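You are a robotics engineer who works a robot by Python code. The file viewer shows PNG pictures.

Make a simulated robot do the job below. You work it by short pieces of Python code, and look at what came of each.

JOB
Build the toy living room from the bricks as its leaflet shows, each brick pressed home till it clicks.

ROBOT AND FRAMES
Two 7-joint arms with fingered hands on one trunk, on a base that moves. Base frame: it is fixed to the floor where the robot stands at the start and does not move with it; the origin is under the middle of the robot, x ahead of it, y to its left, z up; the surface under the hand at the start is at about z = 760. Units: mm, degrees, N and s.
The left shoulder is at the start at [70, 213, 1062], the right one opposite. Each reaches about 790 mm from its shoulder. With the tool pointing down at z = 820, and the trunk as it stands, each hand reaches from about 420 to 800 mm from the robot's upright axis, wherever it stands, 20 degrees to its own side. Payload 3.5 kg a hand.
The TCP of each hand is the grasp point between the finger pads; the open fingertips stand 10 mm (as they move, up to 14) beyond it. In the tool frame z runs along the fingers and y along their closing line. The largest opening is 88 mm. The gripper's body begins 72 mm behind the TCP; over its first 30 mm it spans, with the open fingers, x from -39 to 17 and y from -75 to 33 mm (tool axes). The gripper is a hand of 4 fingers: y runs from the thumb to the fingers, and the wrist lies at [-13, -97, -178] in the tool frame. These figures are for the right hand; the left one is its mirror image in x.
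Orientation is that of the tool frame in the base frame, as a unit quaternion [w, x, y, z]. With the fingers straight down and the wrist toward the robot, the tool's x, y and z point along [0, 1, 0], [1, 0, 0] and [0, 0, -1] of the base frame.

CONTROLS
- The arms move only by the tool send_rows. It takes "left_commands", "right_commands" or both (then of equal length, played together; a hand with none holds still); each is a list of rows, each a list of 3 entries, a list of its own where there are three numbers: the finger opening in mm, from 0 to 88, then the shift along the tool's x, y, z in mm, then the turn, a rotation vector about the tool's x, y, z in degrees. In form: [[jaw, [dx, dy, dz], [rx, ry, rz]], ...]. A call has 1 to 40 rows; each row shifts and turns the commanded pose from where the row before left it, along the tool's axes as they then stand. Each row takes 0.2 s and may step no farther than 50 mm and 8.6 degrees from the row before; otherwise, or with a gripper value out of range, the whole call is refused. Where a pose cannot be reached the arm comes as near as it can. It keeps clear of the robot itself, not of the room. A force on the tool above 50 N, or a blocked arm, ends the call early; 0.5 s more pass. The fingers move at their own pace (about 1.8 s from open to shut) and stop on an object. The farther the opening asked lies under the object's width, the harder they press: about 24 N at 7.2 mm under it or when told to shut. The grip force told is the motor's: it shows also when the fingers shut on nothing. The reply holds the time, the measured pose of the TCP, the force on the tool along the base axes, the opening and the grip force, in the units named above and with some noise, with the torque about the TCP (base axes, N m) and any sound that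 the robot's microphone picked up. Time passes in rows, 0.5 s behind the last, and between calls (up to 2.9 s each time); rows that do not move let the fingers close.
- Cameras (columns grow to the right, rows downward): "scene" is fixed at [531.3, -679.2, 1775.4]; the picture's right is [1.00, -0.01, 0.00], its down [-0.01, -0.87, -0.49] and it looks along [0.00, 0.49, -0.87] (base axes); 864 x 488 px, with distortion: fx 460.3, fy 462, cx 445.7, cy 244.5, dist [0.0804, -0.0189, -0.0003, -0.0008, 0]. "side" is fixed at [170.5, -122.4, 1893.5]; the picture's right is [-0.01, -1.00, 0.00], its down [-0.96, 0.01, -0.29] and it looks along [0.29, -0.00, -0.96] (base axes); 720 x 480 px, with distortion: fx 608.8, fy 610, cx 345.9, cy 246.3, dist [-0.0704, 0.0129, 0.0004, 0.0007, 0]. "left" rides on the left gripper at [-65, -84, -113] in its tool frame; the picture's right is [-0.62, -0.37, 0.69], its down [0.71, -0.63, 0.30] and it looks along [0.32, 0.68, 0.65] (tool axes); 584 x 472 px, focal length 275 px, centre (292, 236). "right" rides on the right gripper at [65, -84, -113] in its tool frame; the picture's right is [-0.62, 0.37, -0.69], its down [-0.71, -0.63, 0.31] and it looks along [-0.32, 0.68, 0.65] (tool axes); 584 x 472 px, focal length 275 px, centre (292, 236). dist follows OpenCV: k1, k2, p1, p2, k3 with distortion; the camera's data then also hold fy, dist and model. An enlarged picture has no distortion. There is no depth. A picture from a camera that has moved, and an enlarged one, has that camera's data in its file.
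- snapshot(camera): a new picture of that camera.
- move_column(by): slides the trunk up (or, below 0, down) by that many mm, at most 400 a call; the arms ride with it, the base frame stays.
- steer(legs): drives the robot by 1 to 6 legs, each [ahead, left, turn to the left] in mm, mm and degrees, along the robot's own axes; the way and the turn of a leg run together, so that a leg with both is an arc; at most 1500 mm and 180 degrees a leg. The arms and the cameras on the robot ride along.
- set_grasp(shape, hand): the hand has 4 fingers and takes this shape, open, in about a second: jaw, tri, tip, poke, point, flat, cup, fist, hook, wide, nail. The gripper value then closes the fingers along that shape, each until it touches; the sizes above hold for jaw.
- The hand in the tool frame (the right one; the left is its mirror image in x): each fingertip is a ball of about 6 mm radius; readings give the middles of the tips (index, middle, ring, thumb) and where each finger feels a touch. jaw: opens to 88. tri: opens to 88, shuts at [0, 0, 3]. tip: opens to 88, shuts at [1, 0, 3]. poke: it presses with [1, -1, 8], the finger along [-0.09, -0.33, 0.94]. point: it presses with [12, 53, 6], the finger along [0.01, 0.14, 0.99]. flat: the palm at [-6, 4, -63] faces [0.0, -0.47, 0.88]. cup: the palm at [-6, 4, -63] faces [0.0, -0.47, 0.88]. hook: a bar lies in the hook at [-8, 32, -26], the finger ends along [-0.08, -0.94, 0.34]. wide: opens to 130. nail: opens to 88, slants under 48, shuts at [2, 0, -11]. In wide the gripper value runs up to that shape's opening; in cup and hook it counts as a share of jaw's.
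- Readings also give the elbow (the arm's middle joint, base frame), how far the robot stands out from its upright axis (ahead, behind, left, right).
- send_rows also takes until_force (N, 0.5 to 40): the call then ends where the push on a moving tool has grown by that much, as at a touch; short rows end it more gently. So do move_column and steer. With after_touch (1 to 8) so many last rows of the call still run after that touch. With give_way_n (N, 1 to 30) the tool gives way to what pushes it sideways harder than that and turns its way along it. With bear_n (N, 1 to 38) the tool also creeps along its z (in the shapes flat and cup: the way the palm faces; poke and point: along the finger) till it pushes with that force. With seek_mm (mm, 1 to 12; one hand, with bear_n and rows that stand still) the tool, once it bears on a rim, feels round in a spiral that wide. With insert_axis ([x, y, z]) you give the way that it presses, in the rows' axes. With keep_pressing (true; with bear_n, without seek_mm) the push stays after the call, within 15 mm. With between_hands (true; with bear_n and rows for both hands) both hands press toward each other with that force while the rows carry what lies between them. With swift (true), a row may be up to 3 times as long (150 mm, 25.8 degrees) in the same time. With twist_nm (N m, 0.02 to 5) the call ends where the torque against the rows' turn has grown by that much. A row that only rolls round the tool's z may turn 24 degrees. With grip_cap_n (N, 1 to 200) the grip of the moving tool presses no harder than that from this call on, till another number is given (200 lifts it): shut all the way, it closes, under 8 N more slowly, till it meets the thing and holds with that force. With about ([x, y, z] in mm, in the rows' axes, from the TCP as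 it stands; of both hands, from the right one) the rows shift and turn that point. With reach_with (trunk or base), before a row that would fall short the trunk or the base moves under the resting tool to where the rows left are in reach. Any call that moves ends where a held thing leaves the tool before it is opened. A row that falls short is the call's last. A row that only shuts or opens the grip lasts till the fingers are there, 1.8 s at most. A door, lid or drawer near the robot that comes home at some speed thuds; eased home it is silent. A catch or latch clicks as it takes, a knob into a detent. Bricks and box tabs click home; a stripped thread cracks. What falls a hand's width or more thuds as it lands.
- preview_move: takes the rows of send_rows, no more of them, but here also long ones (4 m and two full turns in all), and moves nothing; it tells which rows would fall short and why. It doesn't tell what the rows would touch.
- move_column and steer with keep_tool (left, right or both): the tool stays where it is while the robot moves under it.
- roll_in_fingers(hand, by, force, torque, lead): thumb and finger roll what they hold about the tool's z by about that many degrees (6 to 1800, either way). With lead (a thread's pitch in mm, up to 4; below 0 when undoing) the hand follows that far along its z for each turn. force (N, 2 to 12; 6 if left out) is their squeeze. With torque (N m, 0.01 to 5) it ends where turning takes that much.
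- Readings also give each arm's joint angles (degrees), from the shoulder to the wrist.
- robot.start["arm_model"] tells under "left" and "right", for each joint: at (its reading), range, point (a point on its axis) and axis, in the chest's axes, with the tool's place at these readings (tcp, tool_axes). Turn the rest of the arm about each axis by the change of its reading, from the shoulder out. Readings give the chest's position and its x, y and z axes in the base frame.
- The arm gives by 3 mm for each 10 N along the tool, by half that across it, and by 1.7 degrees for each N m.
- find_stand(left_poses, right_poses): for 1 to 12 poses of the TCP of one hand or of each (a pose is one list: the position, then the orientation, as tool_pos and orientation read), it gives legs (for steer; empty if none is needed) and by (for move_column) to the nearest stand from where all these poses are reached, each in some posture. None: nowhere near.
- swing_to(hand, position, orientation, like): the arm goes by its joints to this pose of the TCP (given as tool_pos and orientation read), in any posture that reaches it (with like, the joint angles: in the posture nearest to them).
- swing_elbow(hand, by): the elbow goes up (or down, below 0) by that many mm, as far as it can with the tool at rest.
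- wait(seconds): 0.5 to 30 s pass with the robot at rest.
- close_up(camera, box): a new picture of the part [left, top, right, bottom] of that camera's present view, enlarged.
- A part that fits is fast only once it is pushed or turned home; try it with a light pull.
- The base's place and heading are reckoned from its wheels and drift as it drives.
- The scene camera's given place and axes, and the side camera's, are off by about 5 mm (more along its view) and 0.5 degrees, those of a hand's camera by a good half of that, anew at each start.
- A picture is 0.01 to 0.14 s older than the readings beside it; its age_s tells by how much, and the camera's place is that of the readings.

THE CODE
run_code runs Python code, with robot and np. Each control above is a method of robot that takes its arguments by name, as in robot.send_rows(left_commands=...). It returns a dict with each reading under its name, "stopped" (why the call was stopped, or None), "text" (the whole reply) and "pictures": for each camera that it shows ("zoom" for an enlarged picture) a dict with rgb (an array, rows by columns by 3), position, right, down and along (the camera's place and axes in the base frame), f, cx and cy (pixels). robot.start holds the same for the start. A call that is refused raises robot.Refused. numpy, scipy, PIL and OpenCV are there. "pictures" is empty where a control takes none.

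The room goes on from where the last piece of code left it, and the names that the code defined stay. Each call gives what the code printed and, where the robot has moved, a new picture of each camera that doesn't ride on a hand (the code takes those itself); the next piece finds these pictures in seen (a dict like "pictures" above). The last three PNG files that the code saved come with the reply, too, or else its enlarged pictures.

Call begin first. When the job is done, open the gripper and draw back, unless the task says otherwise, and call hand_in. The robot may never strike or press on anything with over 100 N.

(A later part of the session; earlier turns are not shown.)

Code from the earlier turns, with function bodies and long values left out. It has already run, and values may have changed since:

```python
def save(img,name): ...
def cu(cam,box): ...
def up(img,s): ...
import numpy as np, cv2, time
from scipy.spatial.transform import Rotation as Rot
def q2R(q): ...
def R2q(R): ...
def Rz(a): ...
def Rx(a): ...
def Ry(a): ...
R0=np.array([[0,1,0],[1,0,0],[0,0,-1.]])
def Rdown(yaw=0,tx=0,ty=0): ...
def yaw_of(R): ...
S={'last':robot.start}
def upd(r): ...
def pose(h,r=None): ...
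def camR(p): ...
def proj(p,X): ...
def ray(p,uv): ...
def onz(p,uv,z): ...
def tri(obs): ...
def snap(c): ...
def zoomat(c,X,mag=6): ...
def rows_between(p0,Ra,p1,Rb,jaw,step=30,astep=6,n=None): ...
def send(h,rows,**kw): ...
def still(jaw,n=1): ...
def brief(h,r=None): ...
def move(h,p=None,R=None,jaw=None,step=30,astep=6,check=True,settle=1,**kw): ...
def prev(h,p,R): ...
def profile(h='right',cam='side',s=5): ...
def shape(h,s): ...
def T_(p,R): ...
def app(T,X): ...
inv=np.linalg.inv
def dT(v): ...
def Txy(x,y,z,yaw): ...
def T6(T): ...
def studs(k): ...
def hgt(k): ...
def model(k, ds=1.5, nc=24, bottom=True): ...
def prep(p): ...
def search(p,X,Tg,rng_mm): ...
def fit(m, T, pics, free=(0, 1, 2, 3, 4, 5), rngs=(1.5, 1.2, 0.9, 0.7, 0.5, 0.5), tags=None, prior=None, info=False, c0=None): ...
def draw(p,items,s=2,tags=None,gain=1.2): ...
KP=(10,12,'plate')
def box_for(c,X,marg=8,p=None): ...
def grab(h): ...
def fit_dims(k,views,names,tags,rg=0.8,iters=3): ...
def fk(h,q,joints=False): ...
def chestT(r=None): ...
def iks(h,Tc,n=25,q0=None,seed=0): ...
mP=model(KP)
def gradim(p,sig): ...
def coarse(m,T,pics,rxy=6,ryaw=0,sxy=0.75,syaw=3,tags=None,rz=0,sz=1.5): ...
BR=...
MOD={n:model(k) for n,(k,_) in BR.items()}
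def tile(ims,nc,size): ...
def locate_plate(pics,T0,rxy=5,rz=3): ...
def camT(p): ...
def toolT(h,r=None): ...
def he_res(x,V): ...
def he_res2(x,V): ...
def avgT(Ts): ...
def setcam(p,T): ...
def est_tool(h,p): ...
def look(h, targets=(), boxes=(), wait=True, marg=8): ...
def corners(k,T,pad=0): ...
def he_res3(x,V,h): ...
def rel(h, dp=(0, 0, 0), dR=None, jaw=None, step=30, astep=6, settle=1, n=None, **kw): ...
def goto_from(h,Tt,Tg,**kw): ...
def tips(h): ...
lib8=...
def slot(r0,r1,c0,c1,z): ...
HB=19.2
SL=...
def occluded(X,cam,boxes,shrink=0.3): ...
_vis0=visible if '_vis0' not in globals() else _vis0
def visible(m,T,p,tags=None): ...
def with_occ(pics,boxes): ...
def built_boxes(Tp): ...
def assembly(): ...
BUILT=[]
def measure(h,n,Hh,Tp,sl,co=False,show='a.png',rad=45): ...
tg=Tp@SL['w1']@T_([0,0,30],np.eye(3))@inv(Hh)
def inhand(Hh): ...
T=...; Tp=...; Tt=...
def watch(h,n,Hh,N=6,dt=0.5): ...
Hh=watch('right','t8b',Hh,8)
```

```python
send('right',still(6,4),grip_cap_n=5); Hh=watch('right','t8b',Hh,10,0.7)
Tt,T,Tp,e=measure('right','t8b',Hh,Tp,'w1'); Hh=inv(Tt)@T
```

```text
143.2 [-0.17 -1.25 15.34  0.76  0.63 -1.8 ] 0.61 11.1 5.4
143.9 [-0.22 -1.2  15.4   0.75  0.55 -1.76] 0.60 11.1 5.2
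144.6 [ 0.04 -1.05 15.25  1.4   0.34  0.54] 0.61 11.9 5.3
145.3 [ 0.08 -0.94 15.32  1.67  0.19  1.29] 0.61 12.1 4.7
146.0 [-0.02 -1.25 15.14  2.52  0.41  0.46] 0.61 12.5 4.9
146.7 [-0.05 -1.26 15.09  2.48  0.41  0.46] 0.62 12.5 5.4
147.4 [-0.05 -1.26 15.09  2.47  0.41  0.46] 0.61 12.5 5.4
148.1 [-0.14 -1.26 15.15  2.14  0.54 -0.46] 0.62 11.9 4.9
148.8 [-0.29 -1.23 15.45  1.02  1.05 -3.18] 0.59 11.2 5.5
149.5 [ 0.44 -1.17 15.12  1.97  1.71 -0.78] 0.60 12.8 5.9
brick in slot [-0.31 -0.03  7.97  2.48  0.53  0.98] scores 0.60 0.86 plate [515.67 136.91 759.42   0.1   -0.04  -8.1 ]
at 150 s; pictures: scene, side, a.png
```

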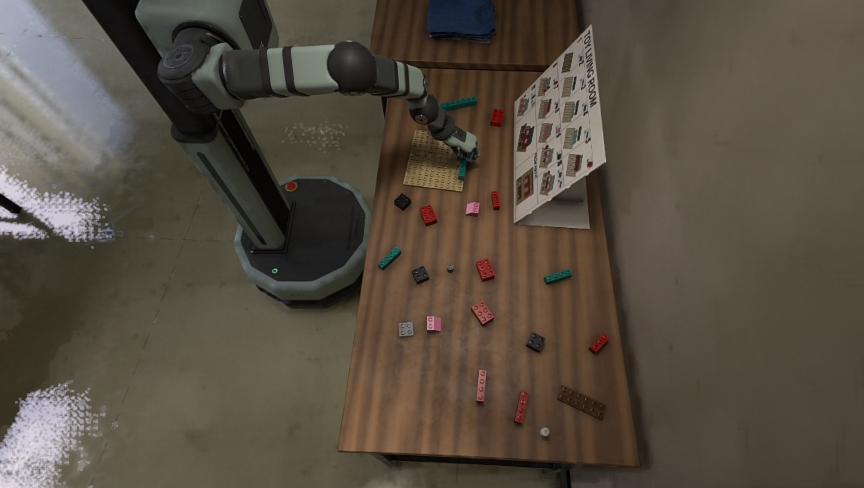

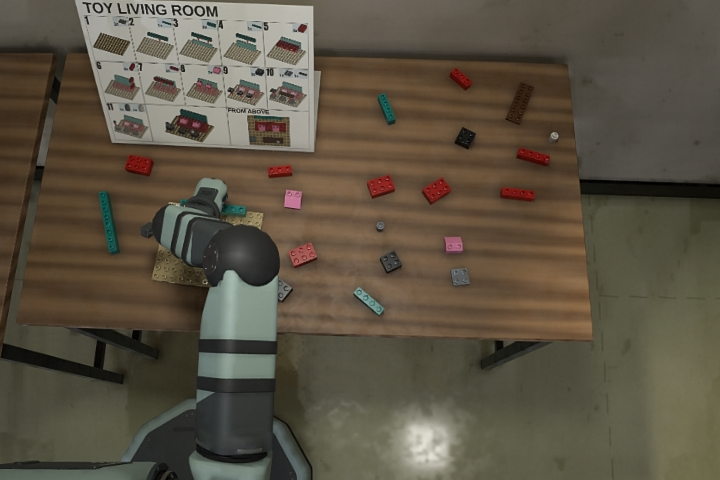

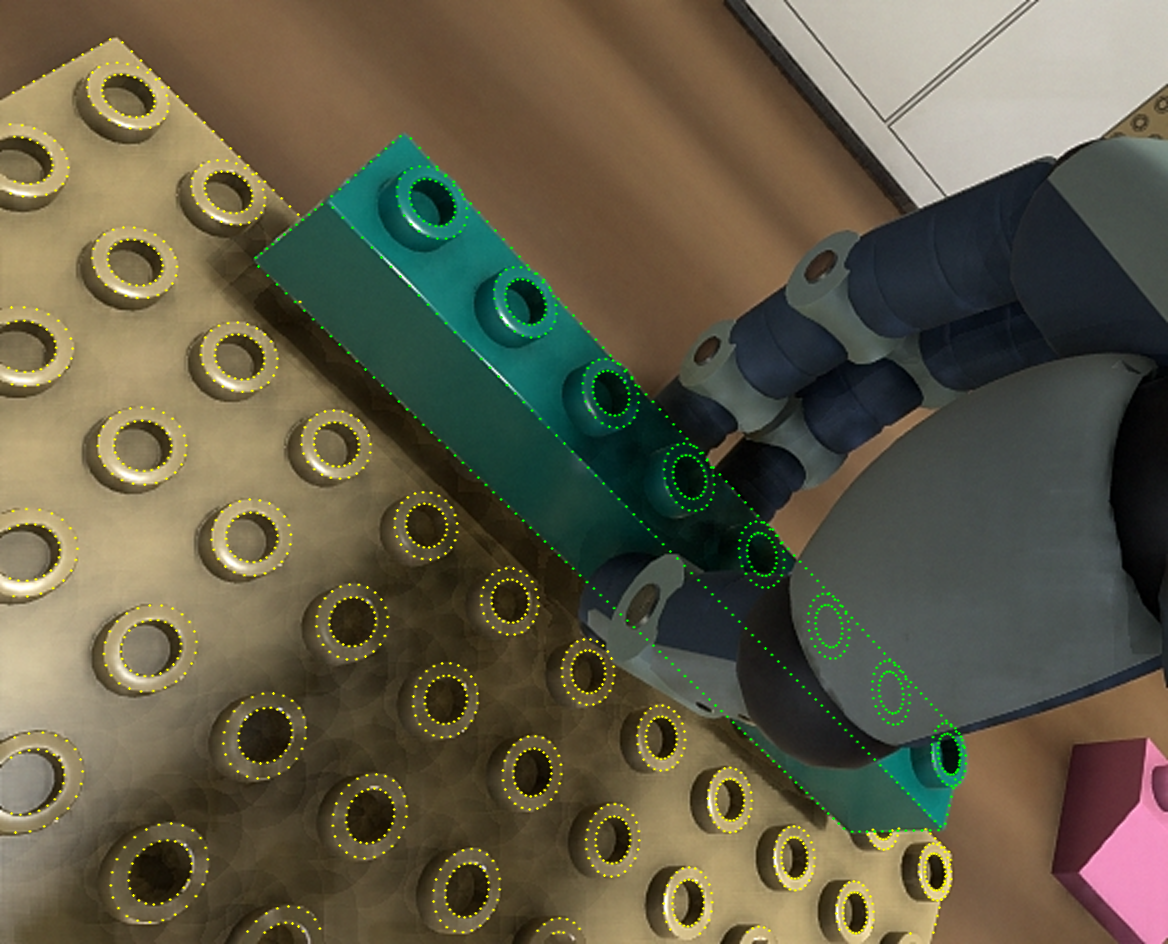

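```python
def watch(h,n,Hh,N=6,dt=0.5):
    k=BR[n][0]
    for i in range(N):
        upd(robot.wait(seconds=dt))
        Tt,p,zs=look(h,[lambda Tt:corners(k,Tt@Hh,10)],wait=False)
        T,_=coarse(MOD[n],Tt@Hh,zs,rxy=2,sxy=0.5,ryaw=7,syaw=1); T,s=fit(MOD[n],T,zs); Hh=inv(Tt)@T
        r=S['last']; print(r['time_s'],inhand(Hh),'%.2f'%s,r[h+'_grip_width'],r[h+'_grasp_force'])
    save(draw(zs[0],[(MOD[n],T)],1),'a.png')
    return Hh
send('right',still(11.5,4),grip_cap_n=200); Hh=watch('right','t8b',Hh,10,0.6)
```

```text
151.6 [ 0.18 -1.27 15.03 -1.34  0.76 -1.32] 0.60 13.9 7.6
152.2 [-0.13 -1.41 15.    1.03 -0.42  0.1 ] 0.62 12.5 4.9
152.8 [ 0.01 -1.29 15.26  0.01  0.53 -0.25] 0.63 13.0 4.0
153.4 [ 0.18 -1.13 15.16  1.19  0.94 -0.12] 0.62 12.4 4.0
154.0 [-0.3  -1.66 15.33  0.98 -0.74 -0.25] 0.61 12.7 2.7
154.6 [ 0.27 -1.52 14.97  1.26  1.13  0.39] 0.58 13.0 4.0
155.2 [-0.1  -1.68 15.58  1.25  0.19 -0.72] 0.63 11.7 0.9
155.8 [-0.09 -1.45 15.46  1.22 -0.25  1.11] 0.61 11.8 3.0
156.4 [-0.26 -1.87 15.8   0.69 -0.12 -0.38] 0.61 10.9 2.3
157.0 [ 0.35 -1.65 15.3   1.44  2.65 -0.45] 0.61 12.5 4.7
at 157 s; pictures: scene, side, a.png
```

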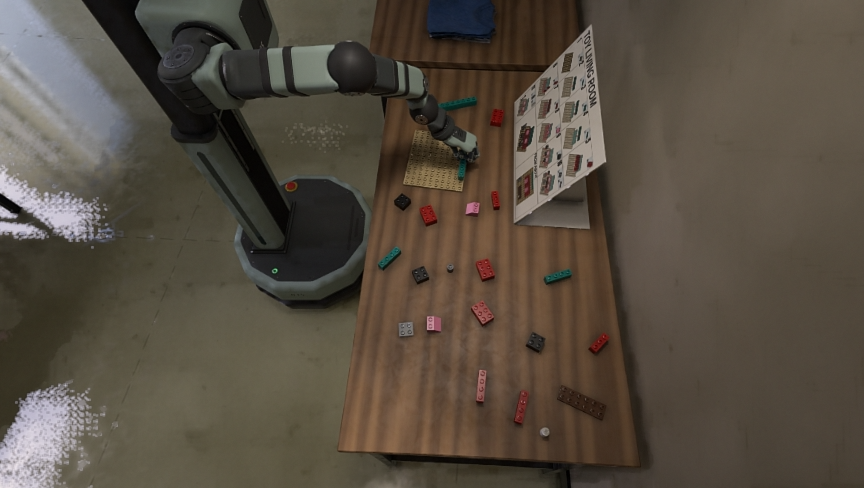

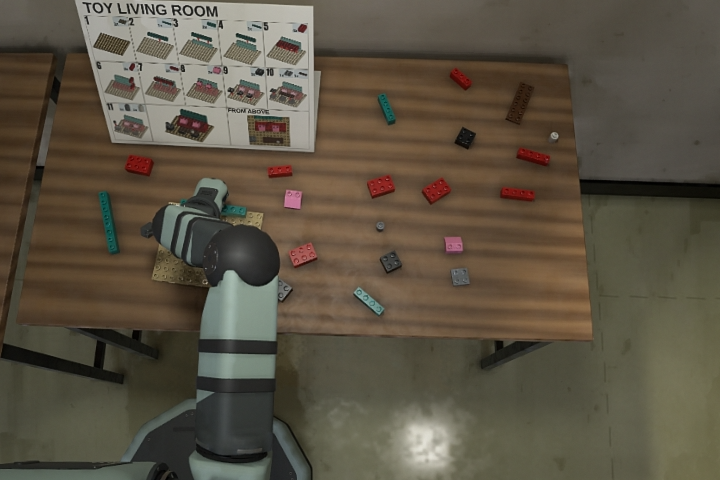

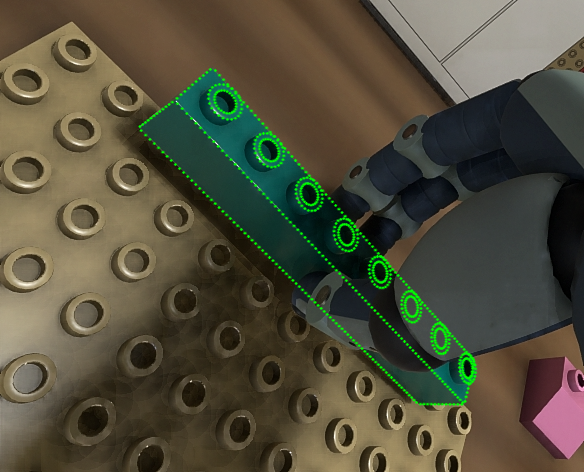

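```python
send('right',still(4,4),grip_cap_n=9)
Tt,T,Tp,e=measure('right','t8b',Hh,Tp,'w1',co=True); Hh=inv(Tt)@T; print(inhand(Hh))
r=rel('right',[0,0,-7],step=0.5,until_force=2.0,settle=0); brief('right'); tips('right')
Tt,T,Tp,e=measure('right','t8b',Hh,Tp,'w1',co=True); Hh=inv(Tt)@T; print(inhand(Hh)); brief('right')
```

```text
brick in slot [-0.43  0.08  8.19  3.05  0.39  1.19] scores 0.60 0.86 plate [515.67 136.91 759.42   0.1   -0.03  -8.11]
[ 0.54 -1.3  14.88  1.82  2.31 -0.99]
right [588.4 125.7 784.7] yaw -8.12 tilt [-1.58  0.6 ] F [-0.1, -1.0, 1.0] w 12.9 gf 8.8 stop: stopped in row 13 (right hand): the force on the tool changed by as much as was asked; the commanded pose now lies on the row's line, as far along as the tool got ["right joints allow a turn about the tool's z of: [60.0, -120.0]", "stopped in row 13 (right hand): the force on the tool changed by as much as was asked; the commanded pose now lies on the row's line, as far along as the tool got"]
  tips [[8.2, 10.9, 2.5], [-7.1, 11.6, 2.9], [-20.8, -4.3, -55.1], [1.2, -13.3, 1.6]] ['right_touch: [[8.5, 6.5, 2.4], [-7.4, 7.1, 3.5], -, [1.5, -9.1, 1.9]]']
brick in slot [0.04 0.1  3.61 0.2  0.03 0.14] scores 0.63 0.86 plate [515.86 136.2  759.94   0.06   0.07  -8.06]
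[ 0.43 -1.27 14.68  1.44 -0.54 -0.2 ]
right [588.4 125.7 784.8] yaw -8.20 tilt [-1.32  0.83] F [-0.19, 0.02, 0.47] w 12.9 gf 9.5 stop: None
at 162 s; pictures: scene, side, a.png
```

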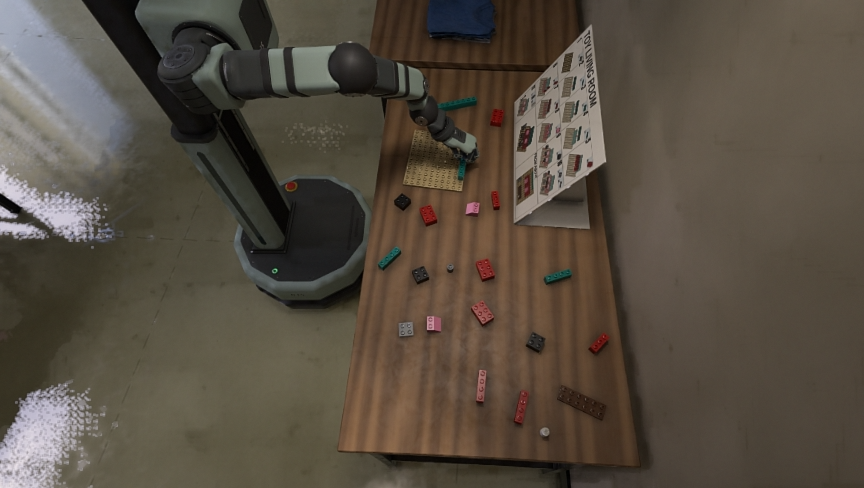

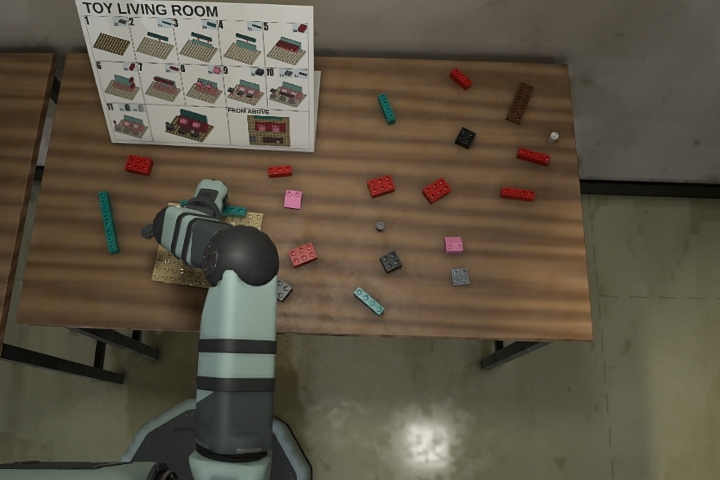

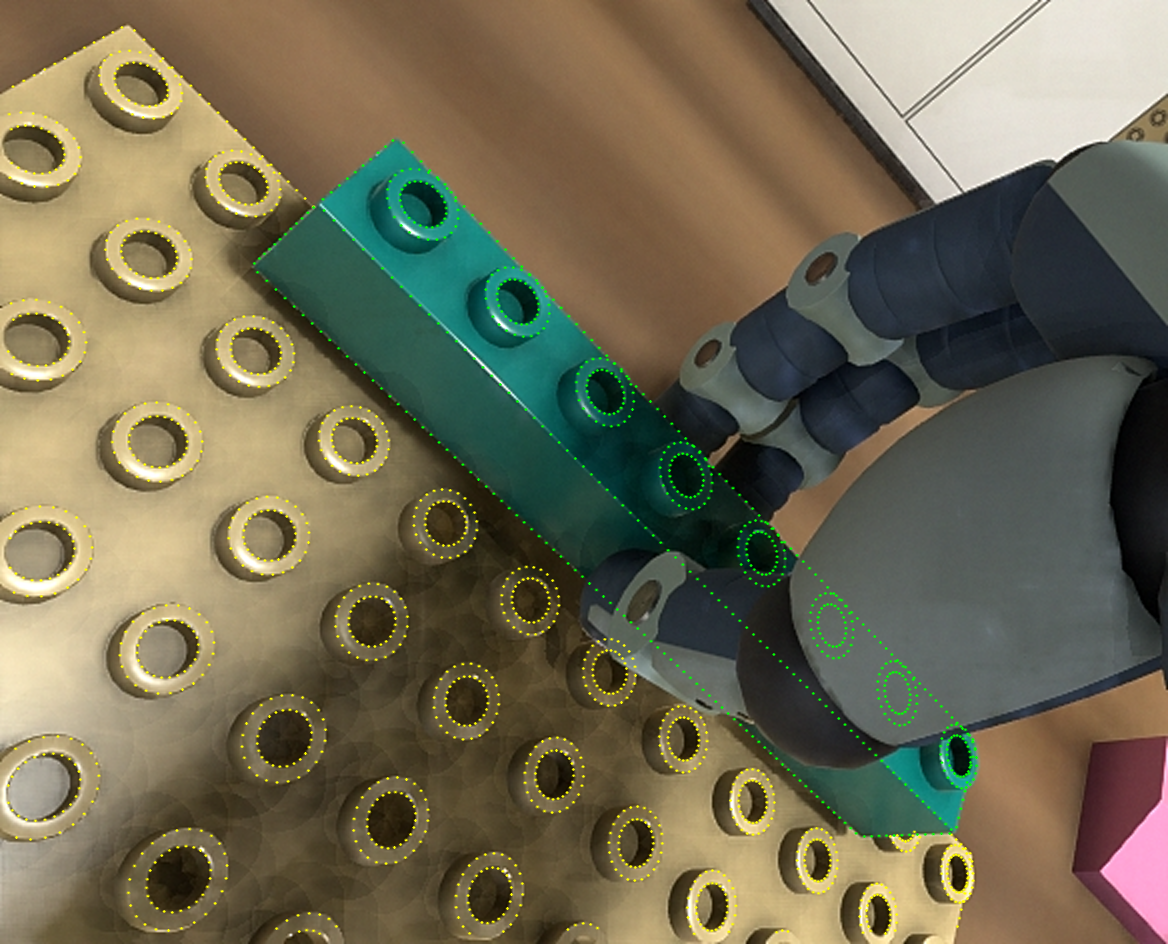

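```python
def brief(h,r=None):
    r=r or S['last']; p,R=pose(h,r)
    e=Rot.from_matrix(R0.T@Rz(-yaw_of(R))@R).as_rotvec(degrees=True)
    extra=[l for l in r['text'].split('\n') if not any(l.startswith(k) for k in ('time_s','left_','right_','trunk travel','robot x','stands out','chest ','left joints','right joints','stopped in row'))]
    print(h,p,'yaw %.2f'%yaw_of(R),'tilt',e[:2],'F',r.get(h+'_mean force',r[h+'_contact_force']),'w',r[h+'_grip_width'],'gf',r[h+'_grasp_force'],('STOP: '+r['stopped'][:90]) if r['stopped'] else '',extra if extra else '')
for i in range(4):
    r=rel('right',[0,0,-1.0],step=0.5,settle=2,grip_cap_n=14); brief('right')
    Tt,T,Tp,e=measure('right','t8b',Hh,Tp,'w1'); Hh=inv(Tt)@T; print('   ',inhand(Hh))
    if e[2]<0.6: break
```

```text
right [588.6 125.9 784.5] yaw -8.20 tilt [-1.32  0.83] F [-0.03, 0.18, 0.82] w 11.8 gf 13.7  
brick in slot [0.03 0.1  3.64 0.19 0.1  0.15] scores 0.61 0.86 plate [515.85 136.22 759.93   0.04   0.1   -8.09]
    [ 0.24 -1.36 14.43  1.54 -0.59 -0.17]
right [588.6 125.9 784.2] yaw -8.20 tilt [-1.32  0.83] F [-0.3, 0.66, 3.3] w 11.8 gf 14.1  
brick in slot [0.05 0.1  3.57 0.18 0.32 0.13] scores 0.63 0.86 plate [515.84 136.19 759.98   0.04   0.11  -8.09]
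    [ 0.2  -1.42 14.19  1.8  -0.6  -0.15]
right [587.7 126.9 783.4] yaw -8.04 tilt [-1.65  0.85] F [-1.1, 0.15, 5.23] w 11.8 gf 14.2  
brick in slot [0.09 0.06 3.39 0.14 0.81 0.11] scores 0.63 0.86 plate [515.47 136.43 759.25   0.03  -0.11  -8.05]
    [ 0.09 -1.51 14.05  2.31 -0.66 -0.13]
right [587.8 127.1 783.1] yaw -8.04 tilt [-1.65  0.85] F [-1.34, -0.1, 7.41] w 11.9 gf 13.4  
brick in slot [0.11 0.02 3.26 0.08 1.31 0.07] scores 0.61 0.86 plate [514.64 136.5  759.29   0.    -0.02  -8.05]
    [-0.69 -1.55 13.82  2.84 -0.78 -0.08]
at 168 s; pictures: scene, side, a.png
```

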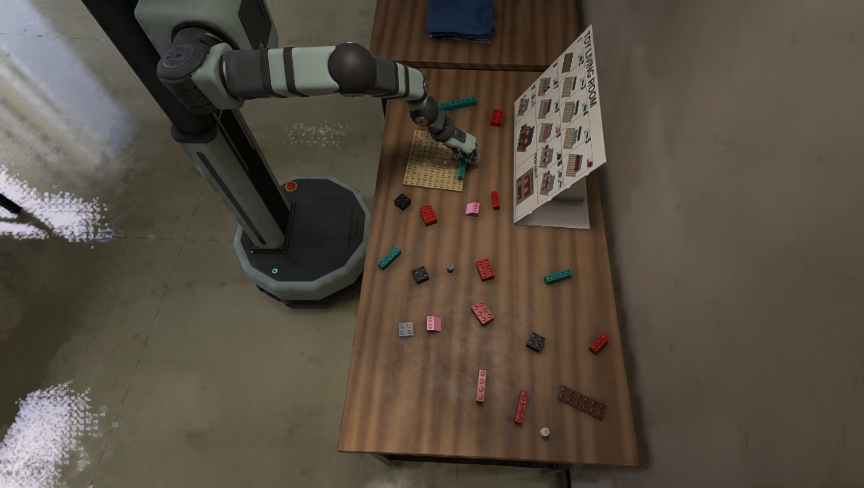

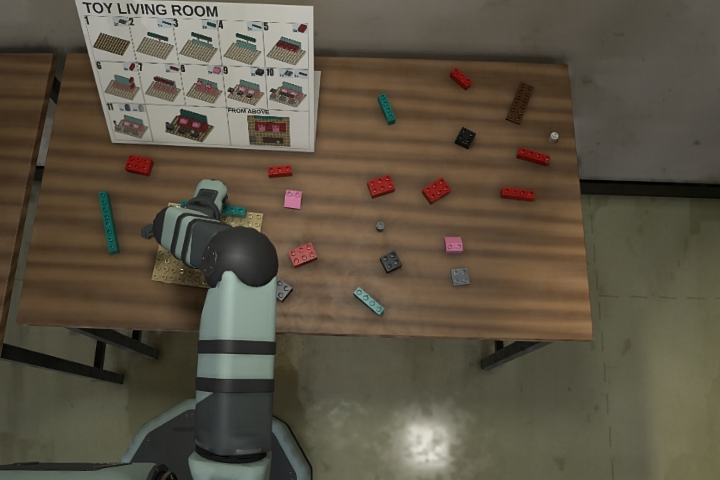

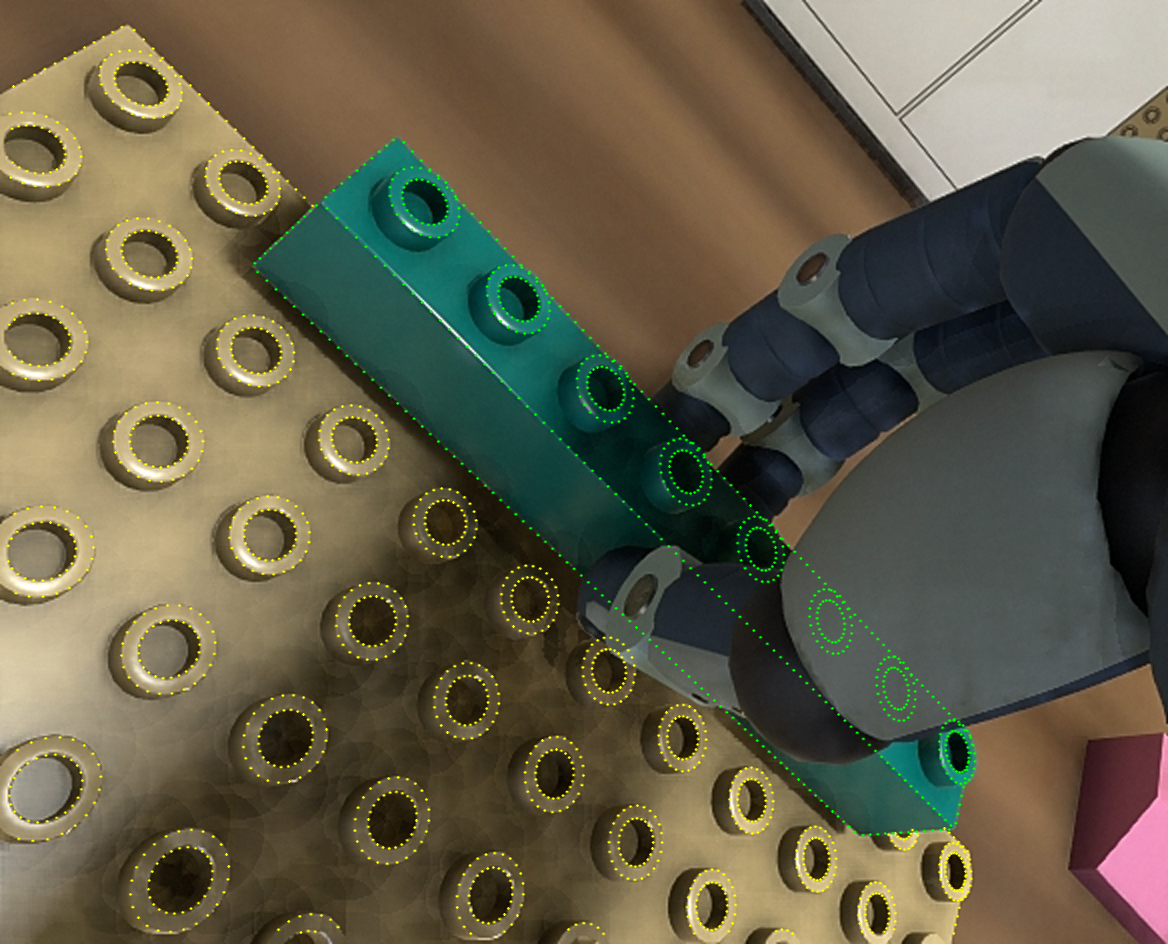

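```python
def Fz(h): 
    r=S['last']; return np.array(r.get(h+'_mean force',r[h+'_contact_force']))
for i in range(8):
    F=Fz('right'); d=np.clip(F[:2]*0.15,-0.4,0.4)
    r=rel('right',[d[0],d[1],-1.3],step=0.7,jaw=0,settle=2,grip_cap_n=24); brief('right')
    snd=[l for l in r['text'].split('\n') if 'click' in l or 'sound' in l]
    Tt,T,Tp,e=measure('right','t8b',Hh,Tp,'w1'); Hh=inv(Tt)@T; print('   ',inhand(Hh))
    if e[2]<0.6 or snd or Fz('right')[2]>28: break
```

```text
right [587.5 125.6 783. ] yaw -8.29 tilt [-1.66  0.69] F [-1.84, -0.7, 7.13] w 8.6 gf 24.3  
brick in slot [ 0.91 -1.65  1.84  0.39  1.84  0.32] scores 0.43 0.86 plate [514.87 136.48 759.41   0.07  -0.02  -8.07]
    [-0.68 -1.05 15.1   3.4  -0.34 -0.51]
right [587.6 126.3 783.7] yaw -8.20 tilt [-1.72  0.94] F [-0.64, -1.06, 8.89] w 9.3 gf 24.1  
brick in slot [0.11 0.   3.06 0.05 1.6  0.07] scores 0.62 0.86 plate [514.92 136.02 759.28   0.01  -0.02  -8.11]
    [-1.26 -1.56 13.54  3.31 -0.88 -0.08]
right [588.6 127.1 782.5] yaw -7.88 tilt [-1.81  0.86] F [-1.92, 1.35, 11.19] w 10.0 gf 23.7  
brick in slot [0.06 0.1  3.15 0.16 1.75 0.12] scores 0.62 0.86 plate [514.96 135.83 759.27   0.01  -0.04  -8.01]
    [-1.23 -1.79 13.33  3.4  -0.76 -0.08]
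right [588.6 127.3 782.3] yaw -7.88 tilt [-1.8   1.02] F [-0.98, 0.87, 12.34] w 10.0 gf 24.2  
brick in slot [0.1  0.03 3.   0.08 1.89 0.08] scores 0.61 0.86 plate [514.99 136.01 759.48   0.05  -0.03  -8.02]
    [-2.39 -1.56 13.25  3.62 -0.91  0.02]
right [587.7 127.3 782.9] yaw -8.20 tilt [-1.79  1.02] F [-1.39, 1.18, 14.72] w 9.2 gf 23.5  
brick in slot [0.07 0.05 2.96 0.1  2.05 0.11] scores 0.62 0.86 plate [515.63 136.2  759.93   0.07  -0.02  -8.09]
    [-1.28 -1.59 12.86  3.83 -0.83 -0.22]
right [587.7 128.7 781.9] yaw -8.21 tilt [-1.94  1.2 ] F [-0.64, 1.0, 15.8] w 10.5 gf 24.2  
brick in slot [0.07 0.07 2.85 0.13 1.85 0.09] scores 0.61 0.86 plate [515.64 136.38 759.67   0.05  -0.06  -8.11]
    [-2.69 -1.44 12.57  3.67 -1.04 -0.11]
right [587.8 128.7 781.4] yaw -8.29 tilt [-1.87  1.11] F [-0.05, 1.95, 19.79] w 10.4 gf 23.9  
brick in slot [ 0.12 -0.    2.66  0.02  2.01  0.04] scores 0.60 0.86 plate [514.76 135.69 759.33  -0.04   0.07  -8.07]
    [-2.79 -1.35 12.36  3.95 -1.19 -0.1 ]
right [587.8 128.7 781.4] yaw -8.29 tilt [-1.87  1.11] F [-0.91, 2.2, 19.61] w 10.4 gf 23.7  
brick in slot [0.12 0.   2.64 0.01 1.91 0.04] scores 0.61 0.86 plate [514.79 135.77 759.37  -0.03   0.08  -8.16]
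    [-2.81 -1.34 12.32  3.86 -1.19 -0.09]
at 180 s; pictures: scene, side, a.png
```

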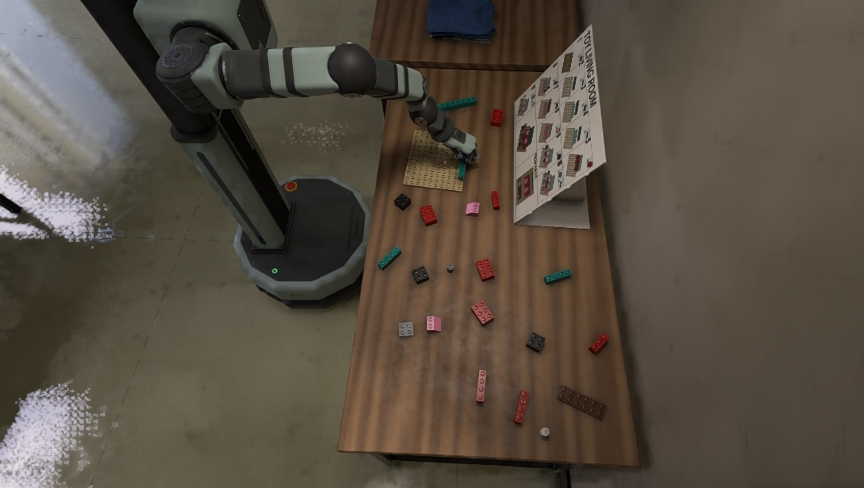

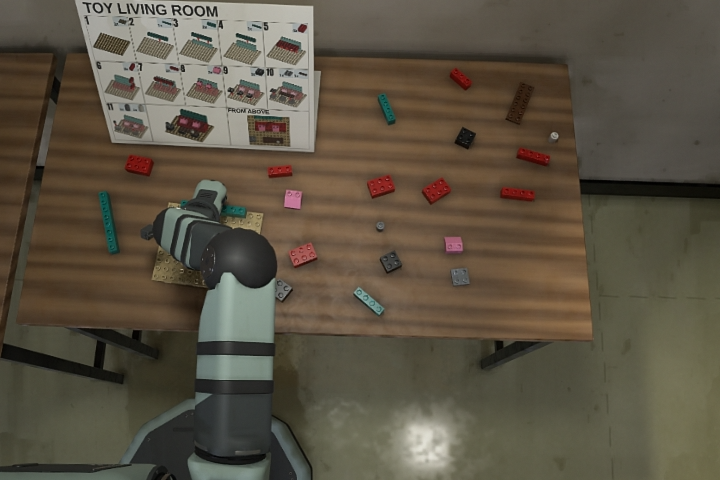

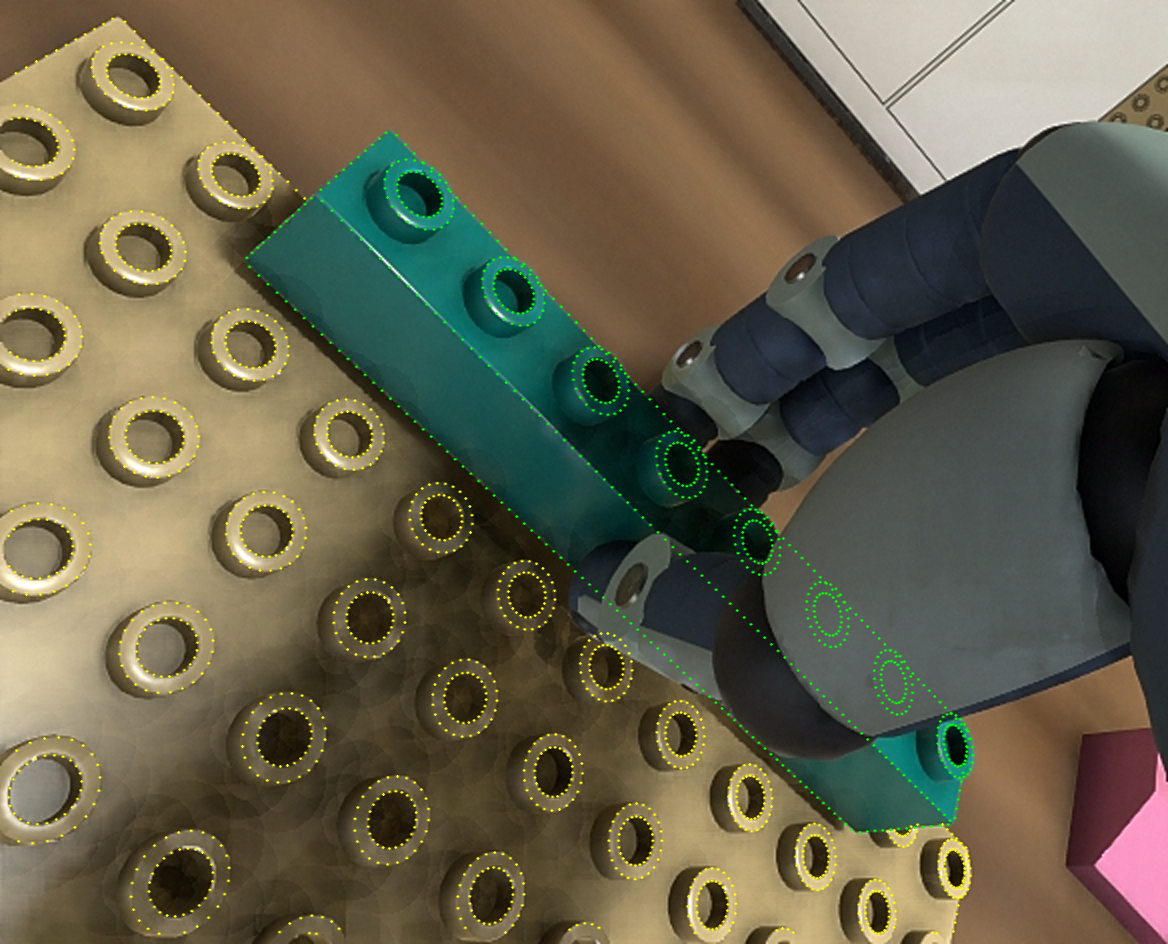

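```python
def sounds(r): return [l for l in r['text'].split('\n') if 'click' in l or 'sound' in l or 'heard' in l]
for i in range(6):
    F=Fz('right'); d=np.clip(F[:2]*0.15,-0.4,0.4)
    r=rel('right',[d[0],d[1],-1.5],step=0.8,jaw=0,settle=2); brief('right'); tips('right')
    snd=sounds(r)
    Tt,T,Tp,e=measure('right','t8b',Hh,Tp,'w1',co=bool(snd)); Hh=inv(Tt)@T; print('   ',inhand(Hh))
    if e[2]<0.6 or snd or Fz('right')[2]>31: break
```

```text
right [587.1 128.3 778.8] yaw -8.29 tilt [-1.87  1.11] F [-0.14, 0.87, 17.75] w 10.5 gf 23.8  
  tips [[4.0, 10.5, 3.1], [-8.0, 10.4, 3.4], [-20.8, -4.3, -55.1], [-1.8, -11.9, 0.8]] ['right_touch: [[3.2, 7.0, 2.6], [-8.6, 7.7, 3.0], -, [-1.5, -8.7, 1.4]]']
brick in slot [ 0.26 -0.04  0.14 -0.    1.04  0.02] scores 0.61 0.86 plate [514.86 135.94 758.98  -0.08   0.    -8.19]
    [-2.92 -1.1  12.38  2.97 -1.13 -0.1 ]
at 182 s; pictures: scene, side, a.png
```

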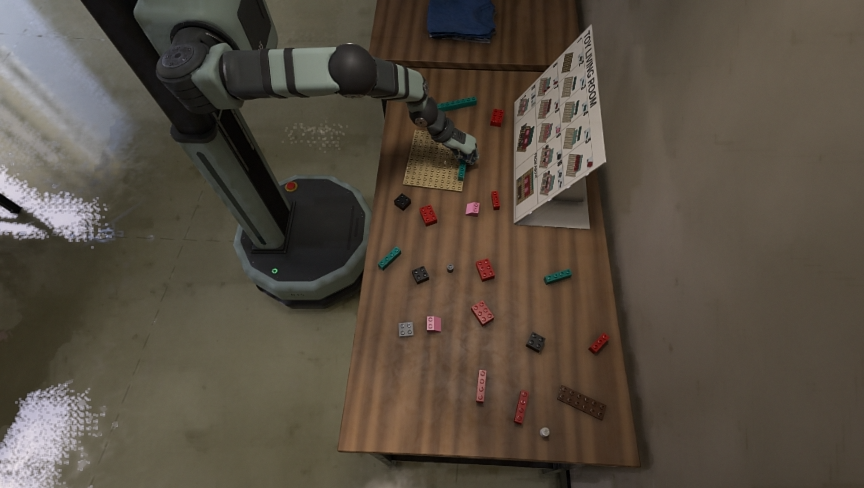

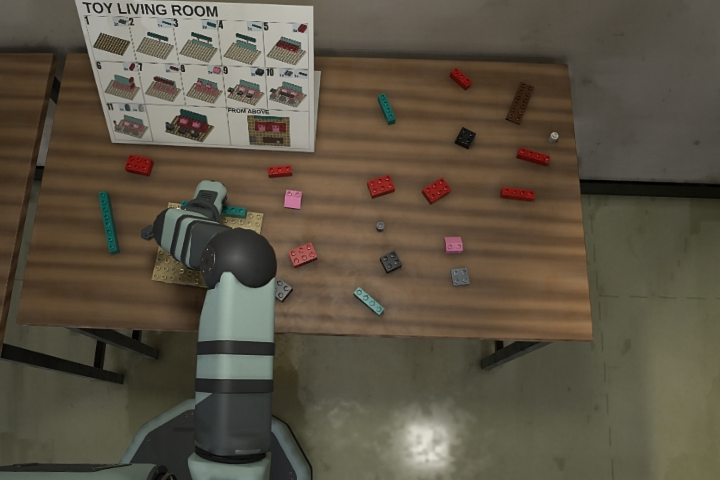

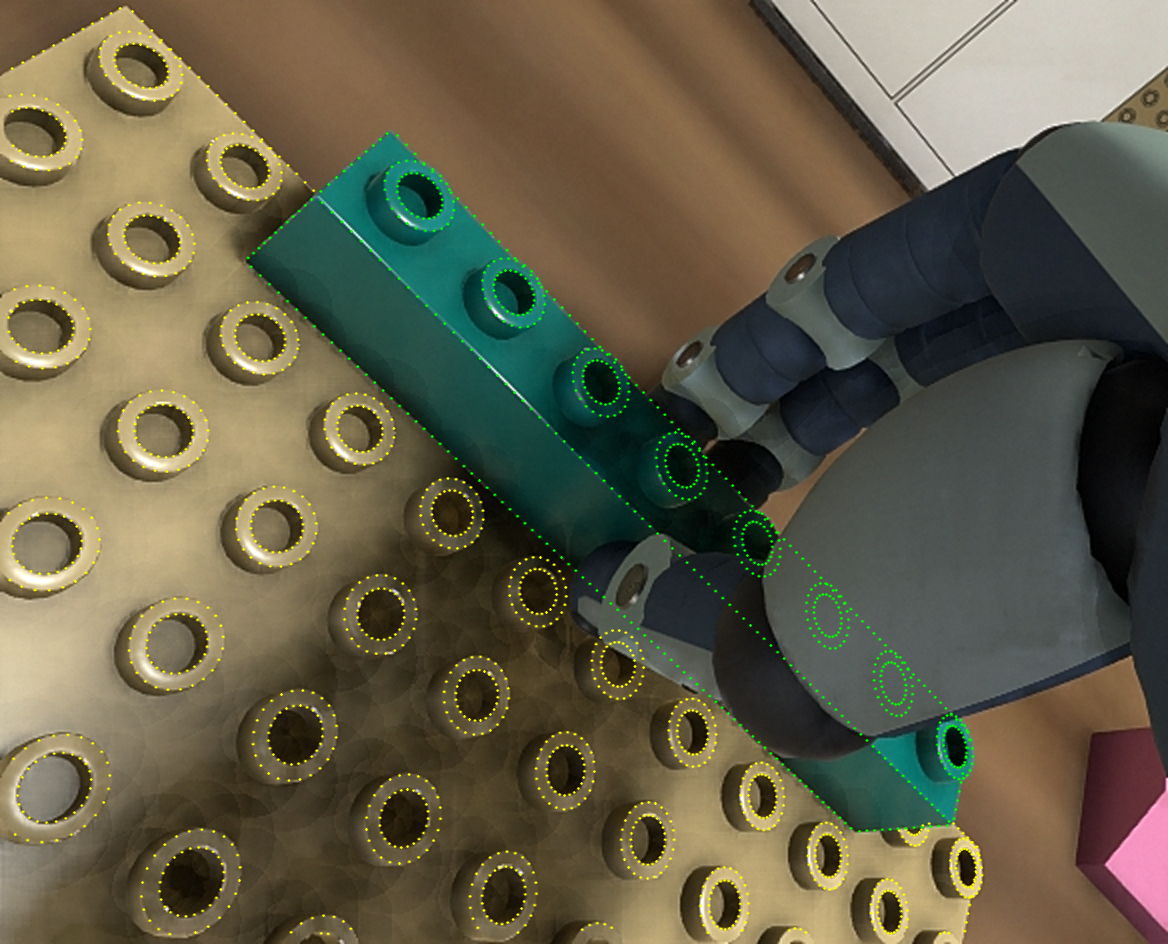

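```python
print(r['text']); print(snd); print(S['last']['text'][-400:])
LOG=[]
def upd(r):
    if 'left_tool_pos' in r: S['last']=r
    ex=[l for l in r['text'].split('\n') if any(w in l.lower() for w in ('click','sound','heard','thud','crack','microphone','noise'))]
    if ex: print('  ** t=%s'%r.get('time_s'),ex); LOG.append((r.get('time_s'),ex))
    return r
for i in range(2):
    r=rel('right',[0,0,-1.5],step=0.8,jaw=0,settle=2); brief('right')
    Tt,T,Tp,e=measure('right','t8b',Hh,Tp,'w1'); Hh=inv(Tt)@T
```

```text
time_s: 181.0
left_tool_pos: [421.1, 608.7, 1108.9]
left_orientation: [0.0, 0.708, 0.706, 0.001]
left_contact_force: [0.3, 0.0, -0.5]
left_mean force: [0.0, 0.21, 0.22]
left_moment: [-0.01, 0.01, 0.03]
left_grip_width: 87.7
left_grasp_force: 0.2
left_shape: jaw
left_fingertips: [[-4.2, 49.1, 2.8], [9.6, 50.0, 3.3], [23.7, 50.1, -0.6], [0.0, -49.6, 1.2]]
left_joint angles: [170.2, 73.4, 46.4, 115.2, 83.6, -9.3, -52.2]
left_elbow: [109.6, 718.1, 1241.9]
right_tool_pos: [587.1, 128.3, 778.8]
right_orientation: [0.006, 0.756, 0.654, 0.018]
right_contact_force: [0.0, 1.1, 18.4]
right_mean force: [-0.14, 0.87, 17.75]
right_moment: [-0.01, 0.03, 0.0]
right_grip_width: 10.5
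right_grasp_force: 23.8
right_shape: tri
right_fingertips: [[4.0, 10.5, 3.1], [-8.0, 10.4, 3.4], [-20.8, -4.3, -55.1], [-1.8, -11.9, 0.8]]
right_touch: [[3.2, 7.0, 2.6], [-8.6, 7.7, 3.0], -, [-1.5, -8.7, 1.4]]
right_joint angles: [101.7, 6.4, 37.6, 84.1, 37.2, 22.8, -2.0]
right_elbow: [361.6, -1.3, 1180.8]
right joints allow a turn about the tool's z of: [50.0, -110.0]
trunk travel left (down, up): [-703.0, 137.0]
robot x, y, heading: [-0.2, 228.2, -0.2]
stands out: [630.0, 265.0, 564.0, 296.0]
chest position: [-0.4, 231.9, 1139.5]
chest axes: [[1.0, -0.0011, -0.0004], [0.001, 1.0, -0.002], [0.0004, 0.002, 1.0]]
[]
6, 7.8, 3.0], [-9.3, 7.2, 3.4], -, [-1.3, -8.9, 2.2]]
right_joint angles: [101.7, 6.4, 37.6, 84.1, 37.2, 22.8, -2.0]
right_elbow: [361.6, -1.3, 1180.8]
trunk travel left (down, up): [-703.0, 137.0]
robot x, y, heading: [-0.2, 228.2, -0.2]
stands out: [630.0, 265.0, 564.0, 296.0]
chest position: [-0.4, 231.9, 1139.5]
chest axes: [[1.0, -0.001, -0.0004], [0.001, 1.0, -0.0019], [0.0004, 0.0019, 1.0]]
  ** t=182.4 ['heard: click']
right [587.2 128.3 778.6] yaw -8.29 tilt [-1.87  1.11] F [-0.86, 1.01, 19.56] w 10.5 gf 24.2  ['heard: click']
brick in slot [ 0.28 -0.05  0.05 -0.    0.97 -0.01] scores 0.61 0.86 plate [514.91 136.   759.08  -0.02   0.05  -8.21]
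right [588.  128.6 778. ] yaw -8.29 tilt [-2.12  1.05] F [-1.89, 0.12, 23.4] w 10.7 gf 24.3  
brick in slot [0.22 0.02 0.13 0.09 0.54 0.04] scores 0.61 0.86 plate [515.36 136.24 759.21  -0.03  -0.    -8.13]
at 184 s; pictures: scene, side, a.png
```

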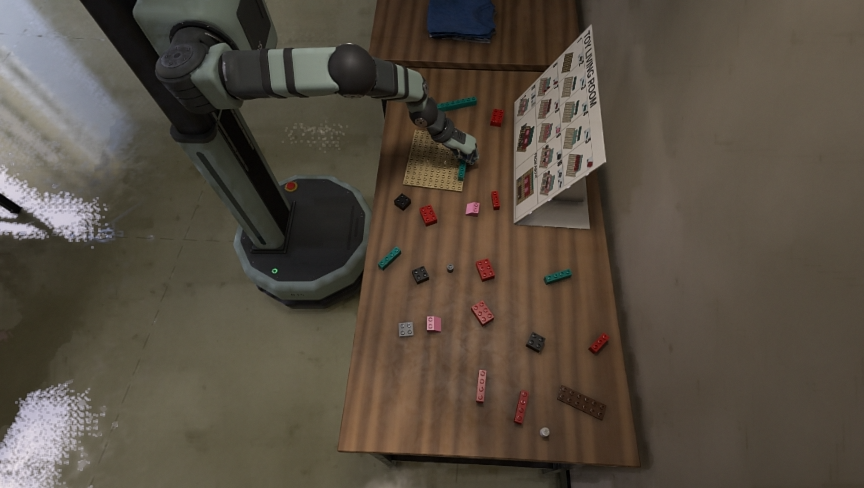

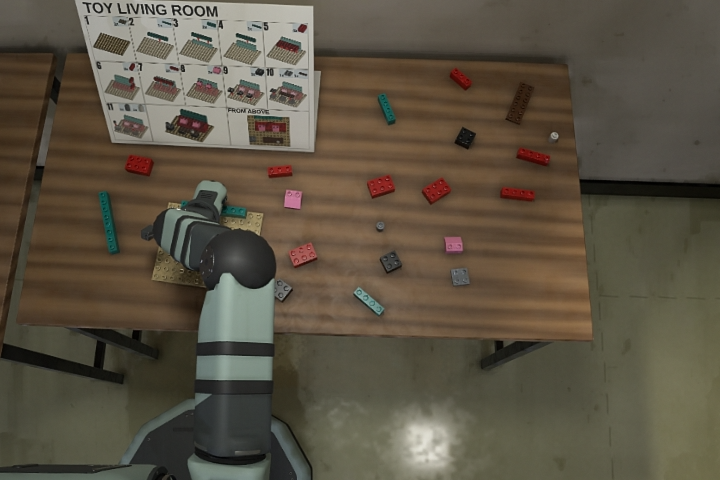

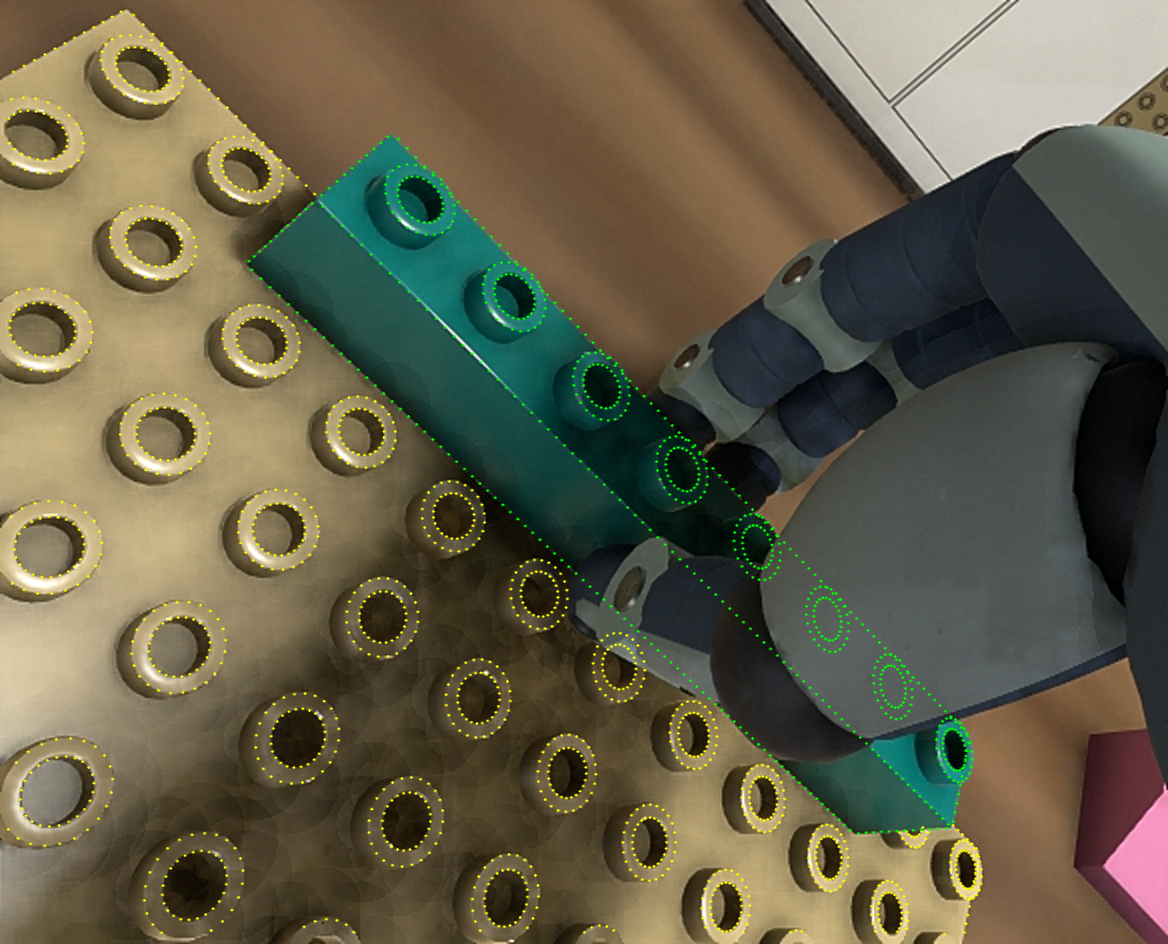

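```python
def unload(h,target=3.0,maxit=6):
    for i in range(maxit):
        F=Fz(h)
        if F[2]<target+1.5: break
        d=np.clip(F[:2]*0.12,-0.5,0.5)
        rel(h,[d[0],d[1],max(0.6,(F[2]-target)*0.33)],step=1.5,settle=2)
    brief(h)
unload('right')
send('right',still(30,4)); brief('right')
rel('right',[0,0,35],step=8); brief('right')
def check(h,n,sl,Tp,T0=None,show='a.png',co=True):
    Tt,_,_=look(h,wait=True)
    return measure(h,n,inv(Tt)@(Tp@SL[sl] if T0 is None else T0),Tp,sl,co=co,show=show)
Tt,T,Tp,e=check('right','t8b','w1',Tp)
BUILT.append(('t8b','w1'))
```

```text
right [586.  127.3 780.2] yaw -8.20 tilt [-1.72  0.94] F [1.37, 0.62, 3.32] w 10.5 gf 24.1  
right [586.5 127.1 778.2] yaw -8.20 tilt [-1.38  1.07] F [0.66, -0.06, 1.56] w 30.5 gf 0.0  
right [587.4 127.5 811.9] yaw -8.13 tilt [-1.39  1.07] F [-0.1, -0.5, -0.7] w 29.7 gf 0.1  
brick in slot [ 0.19 -0.01  0.06  0.08  0.51  0.03] scores 0.58 0.87 plate [514.22 136.65 758.37   0.14   0.01  -8.12]
at 193 s; pictures: scene, side, a.png
```

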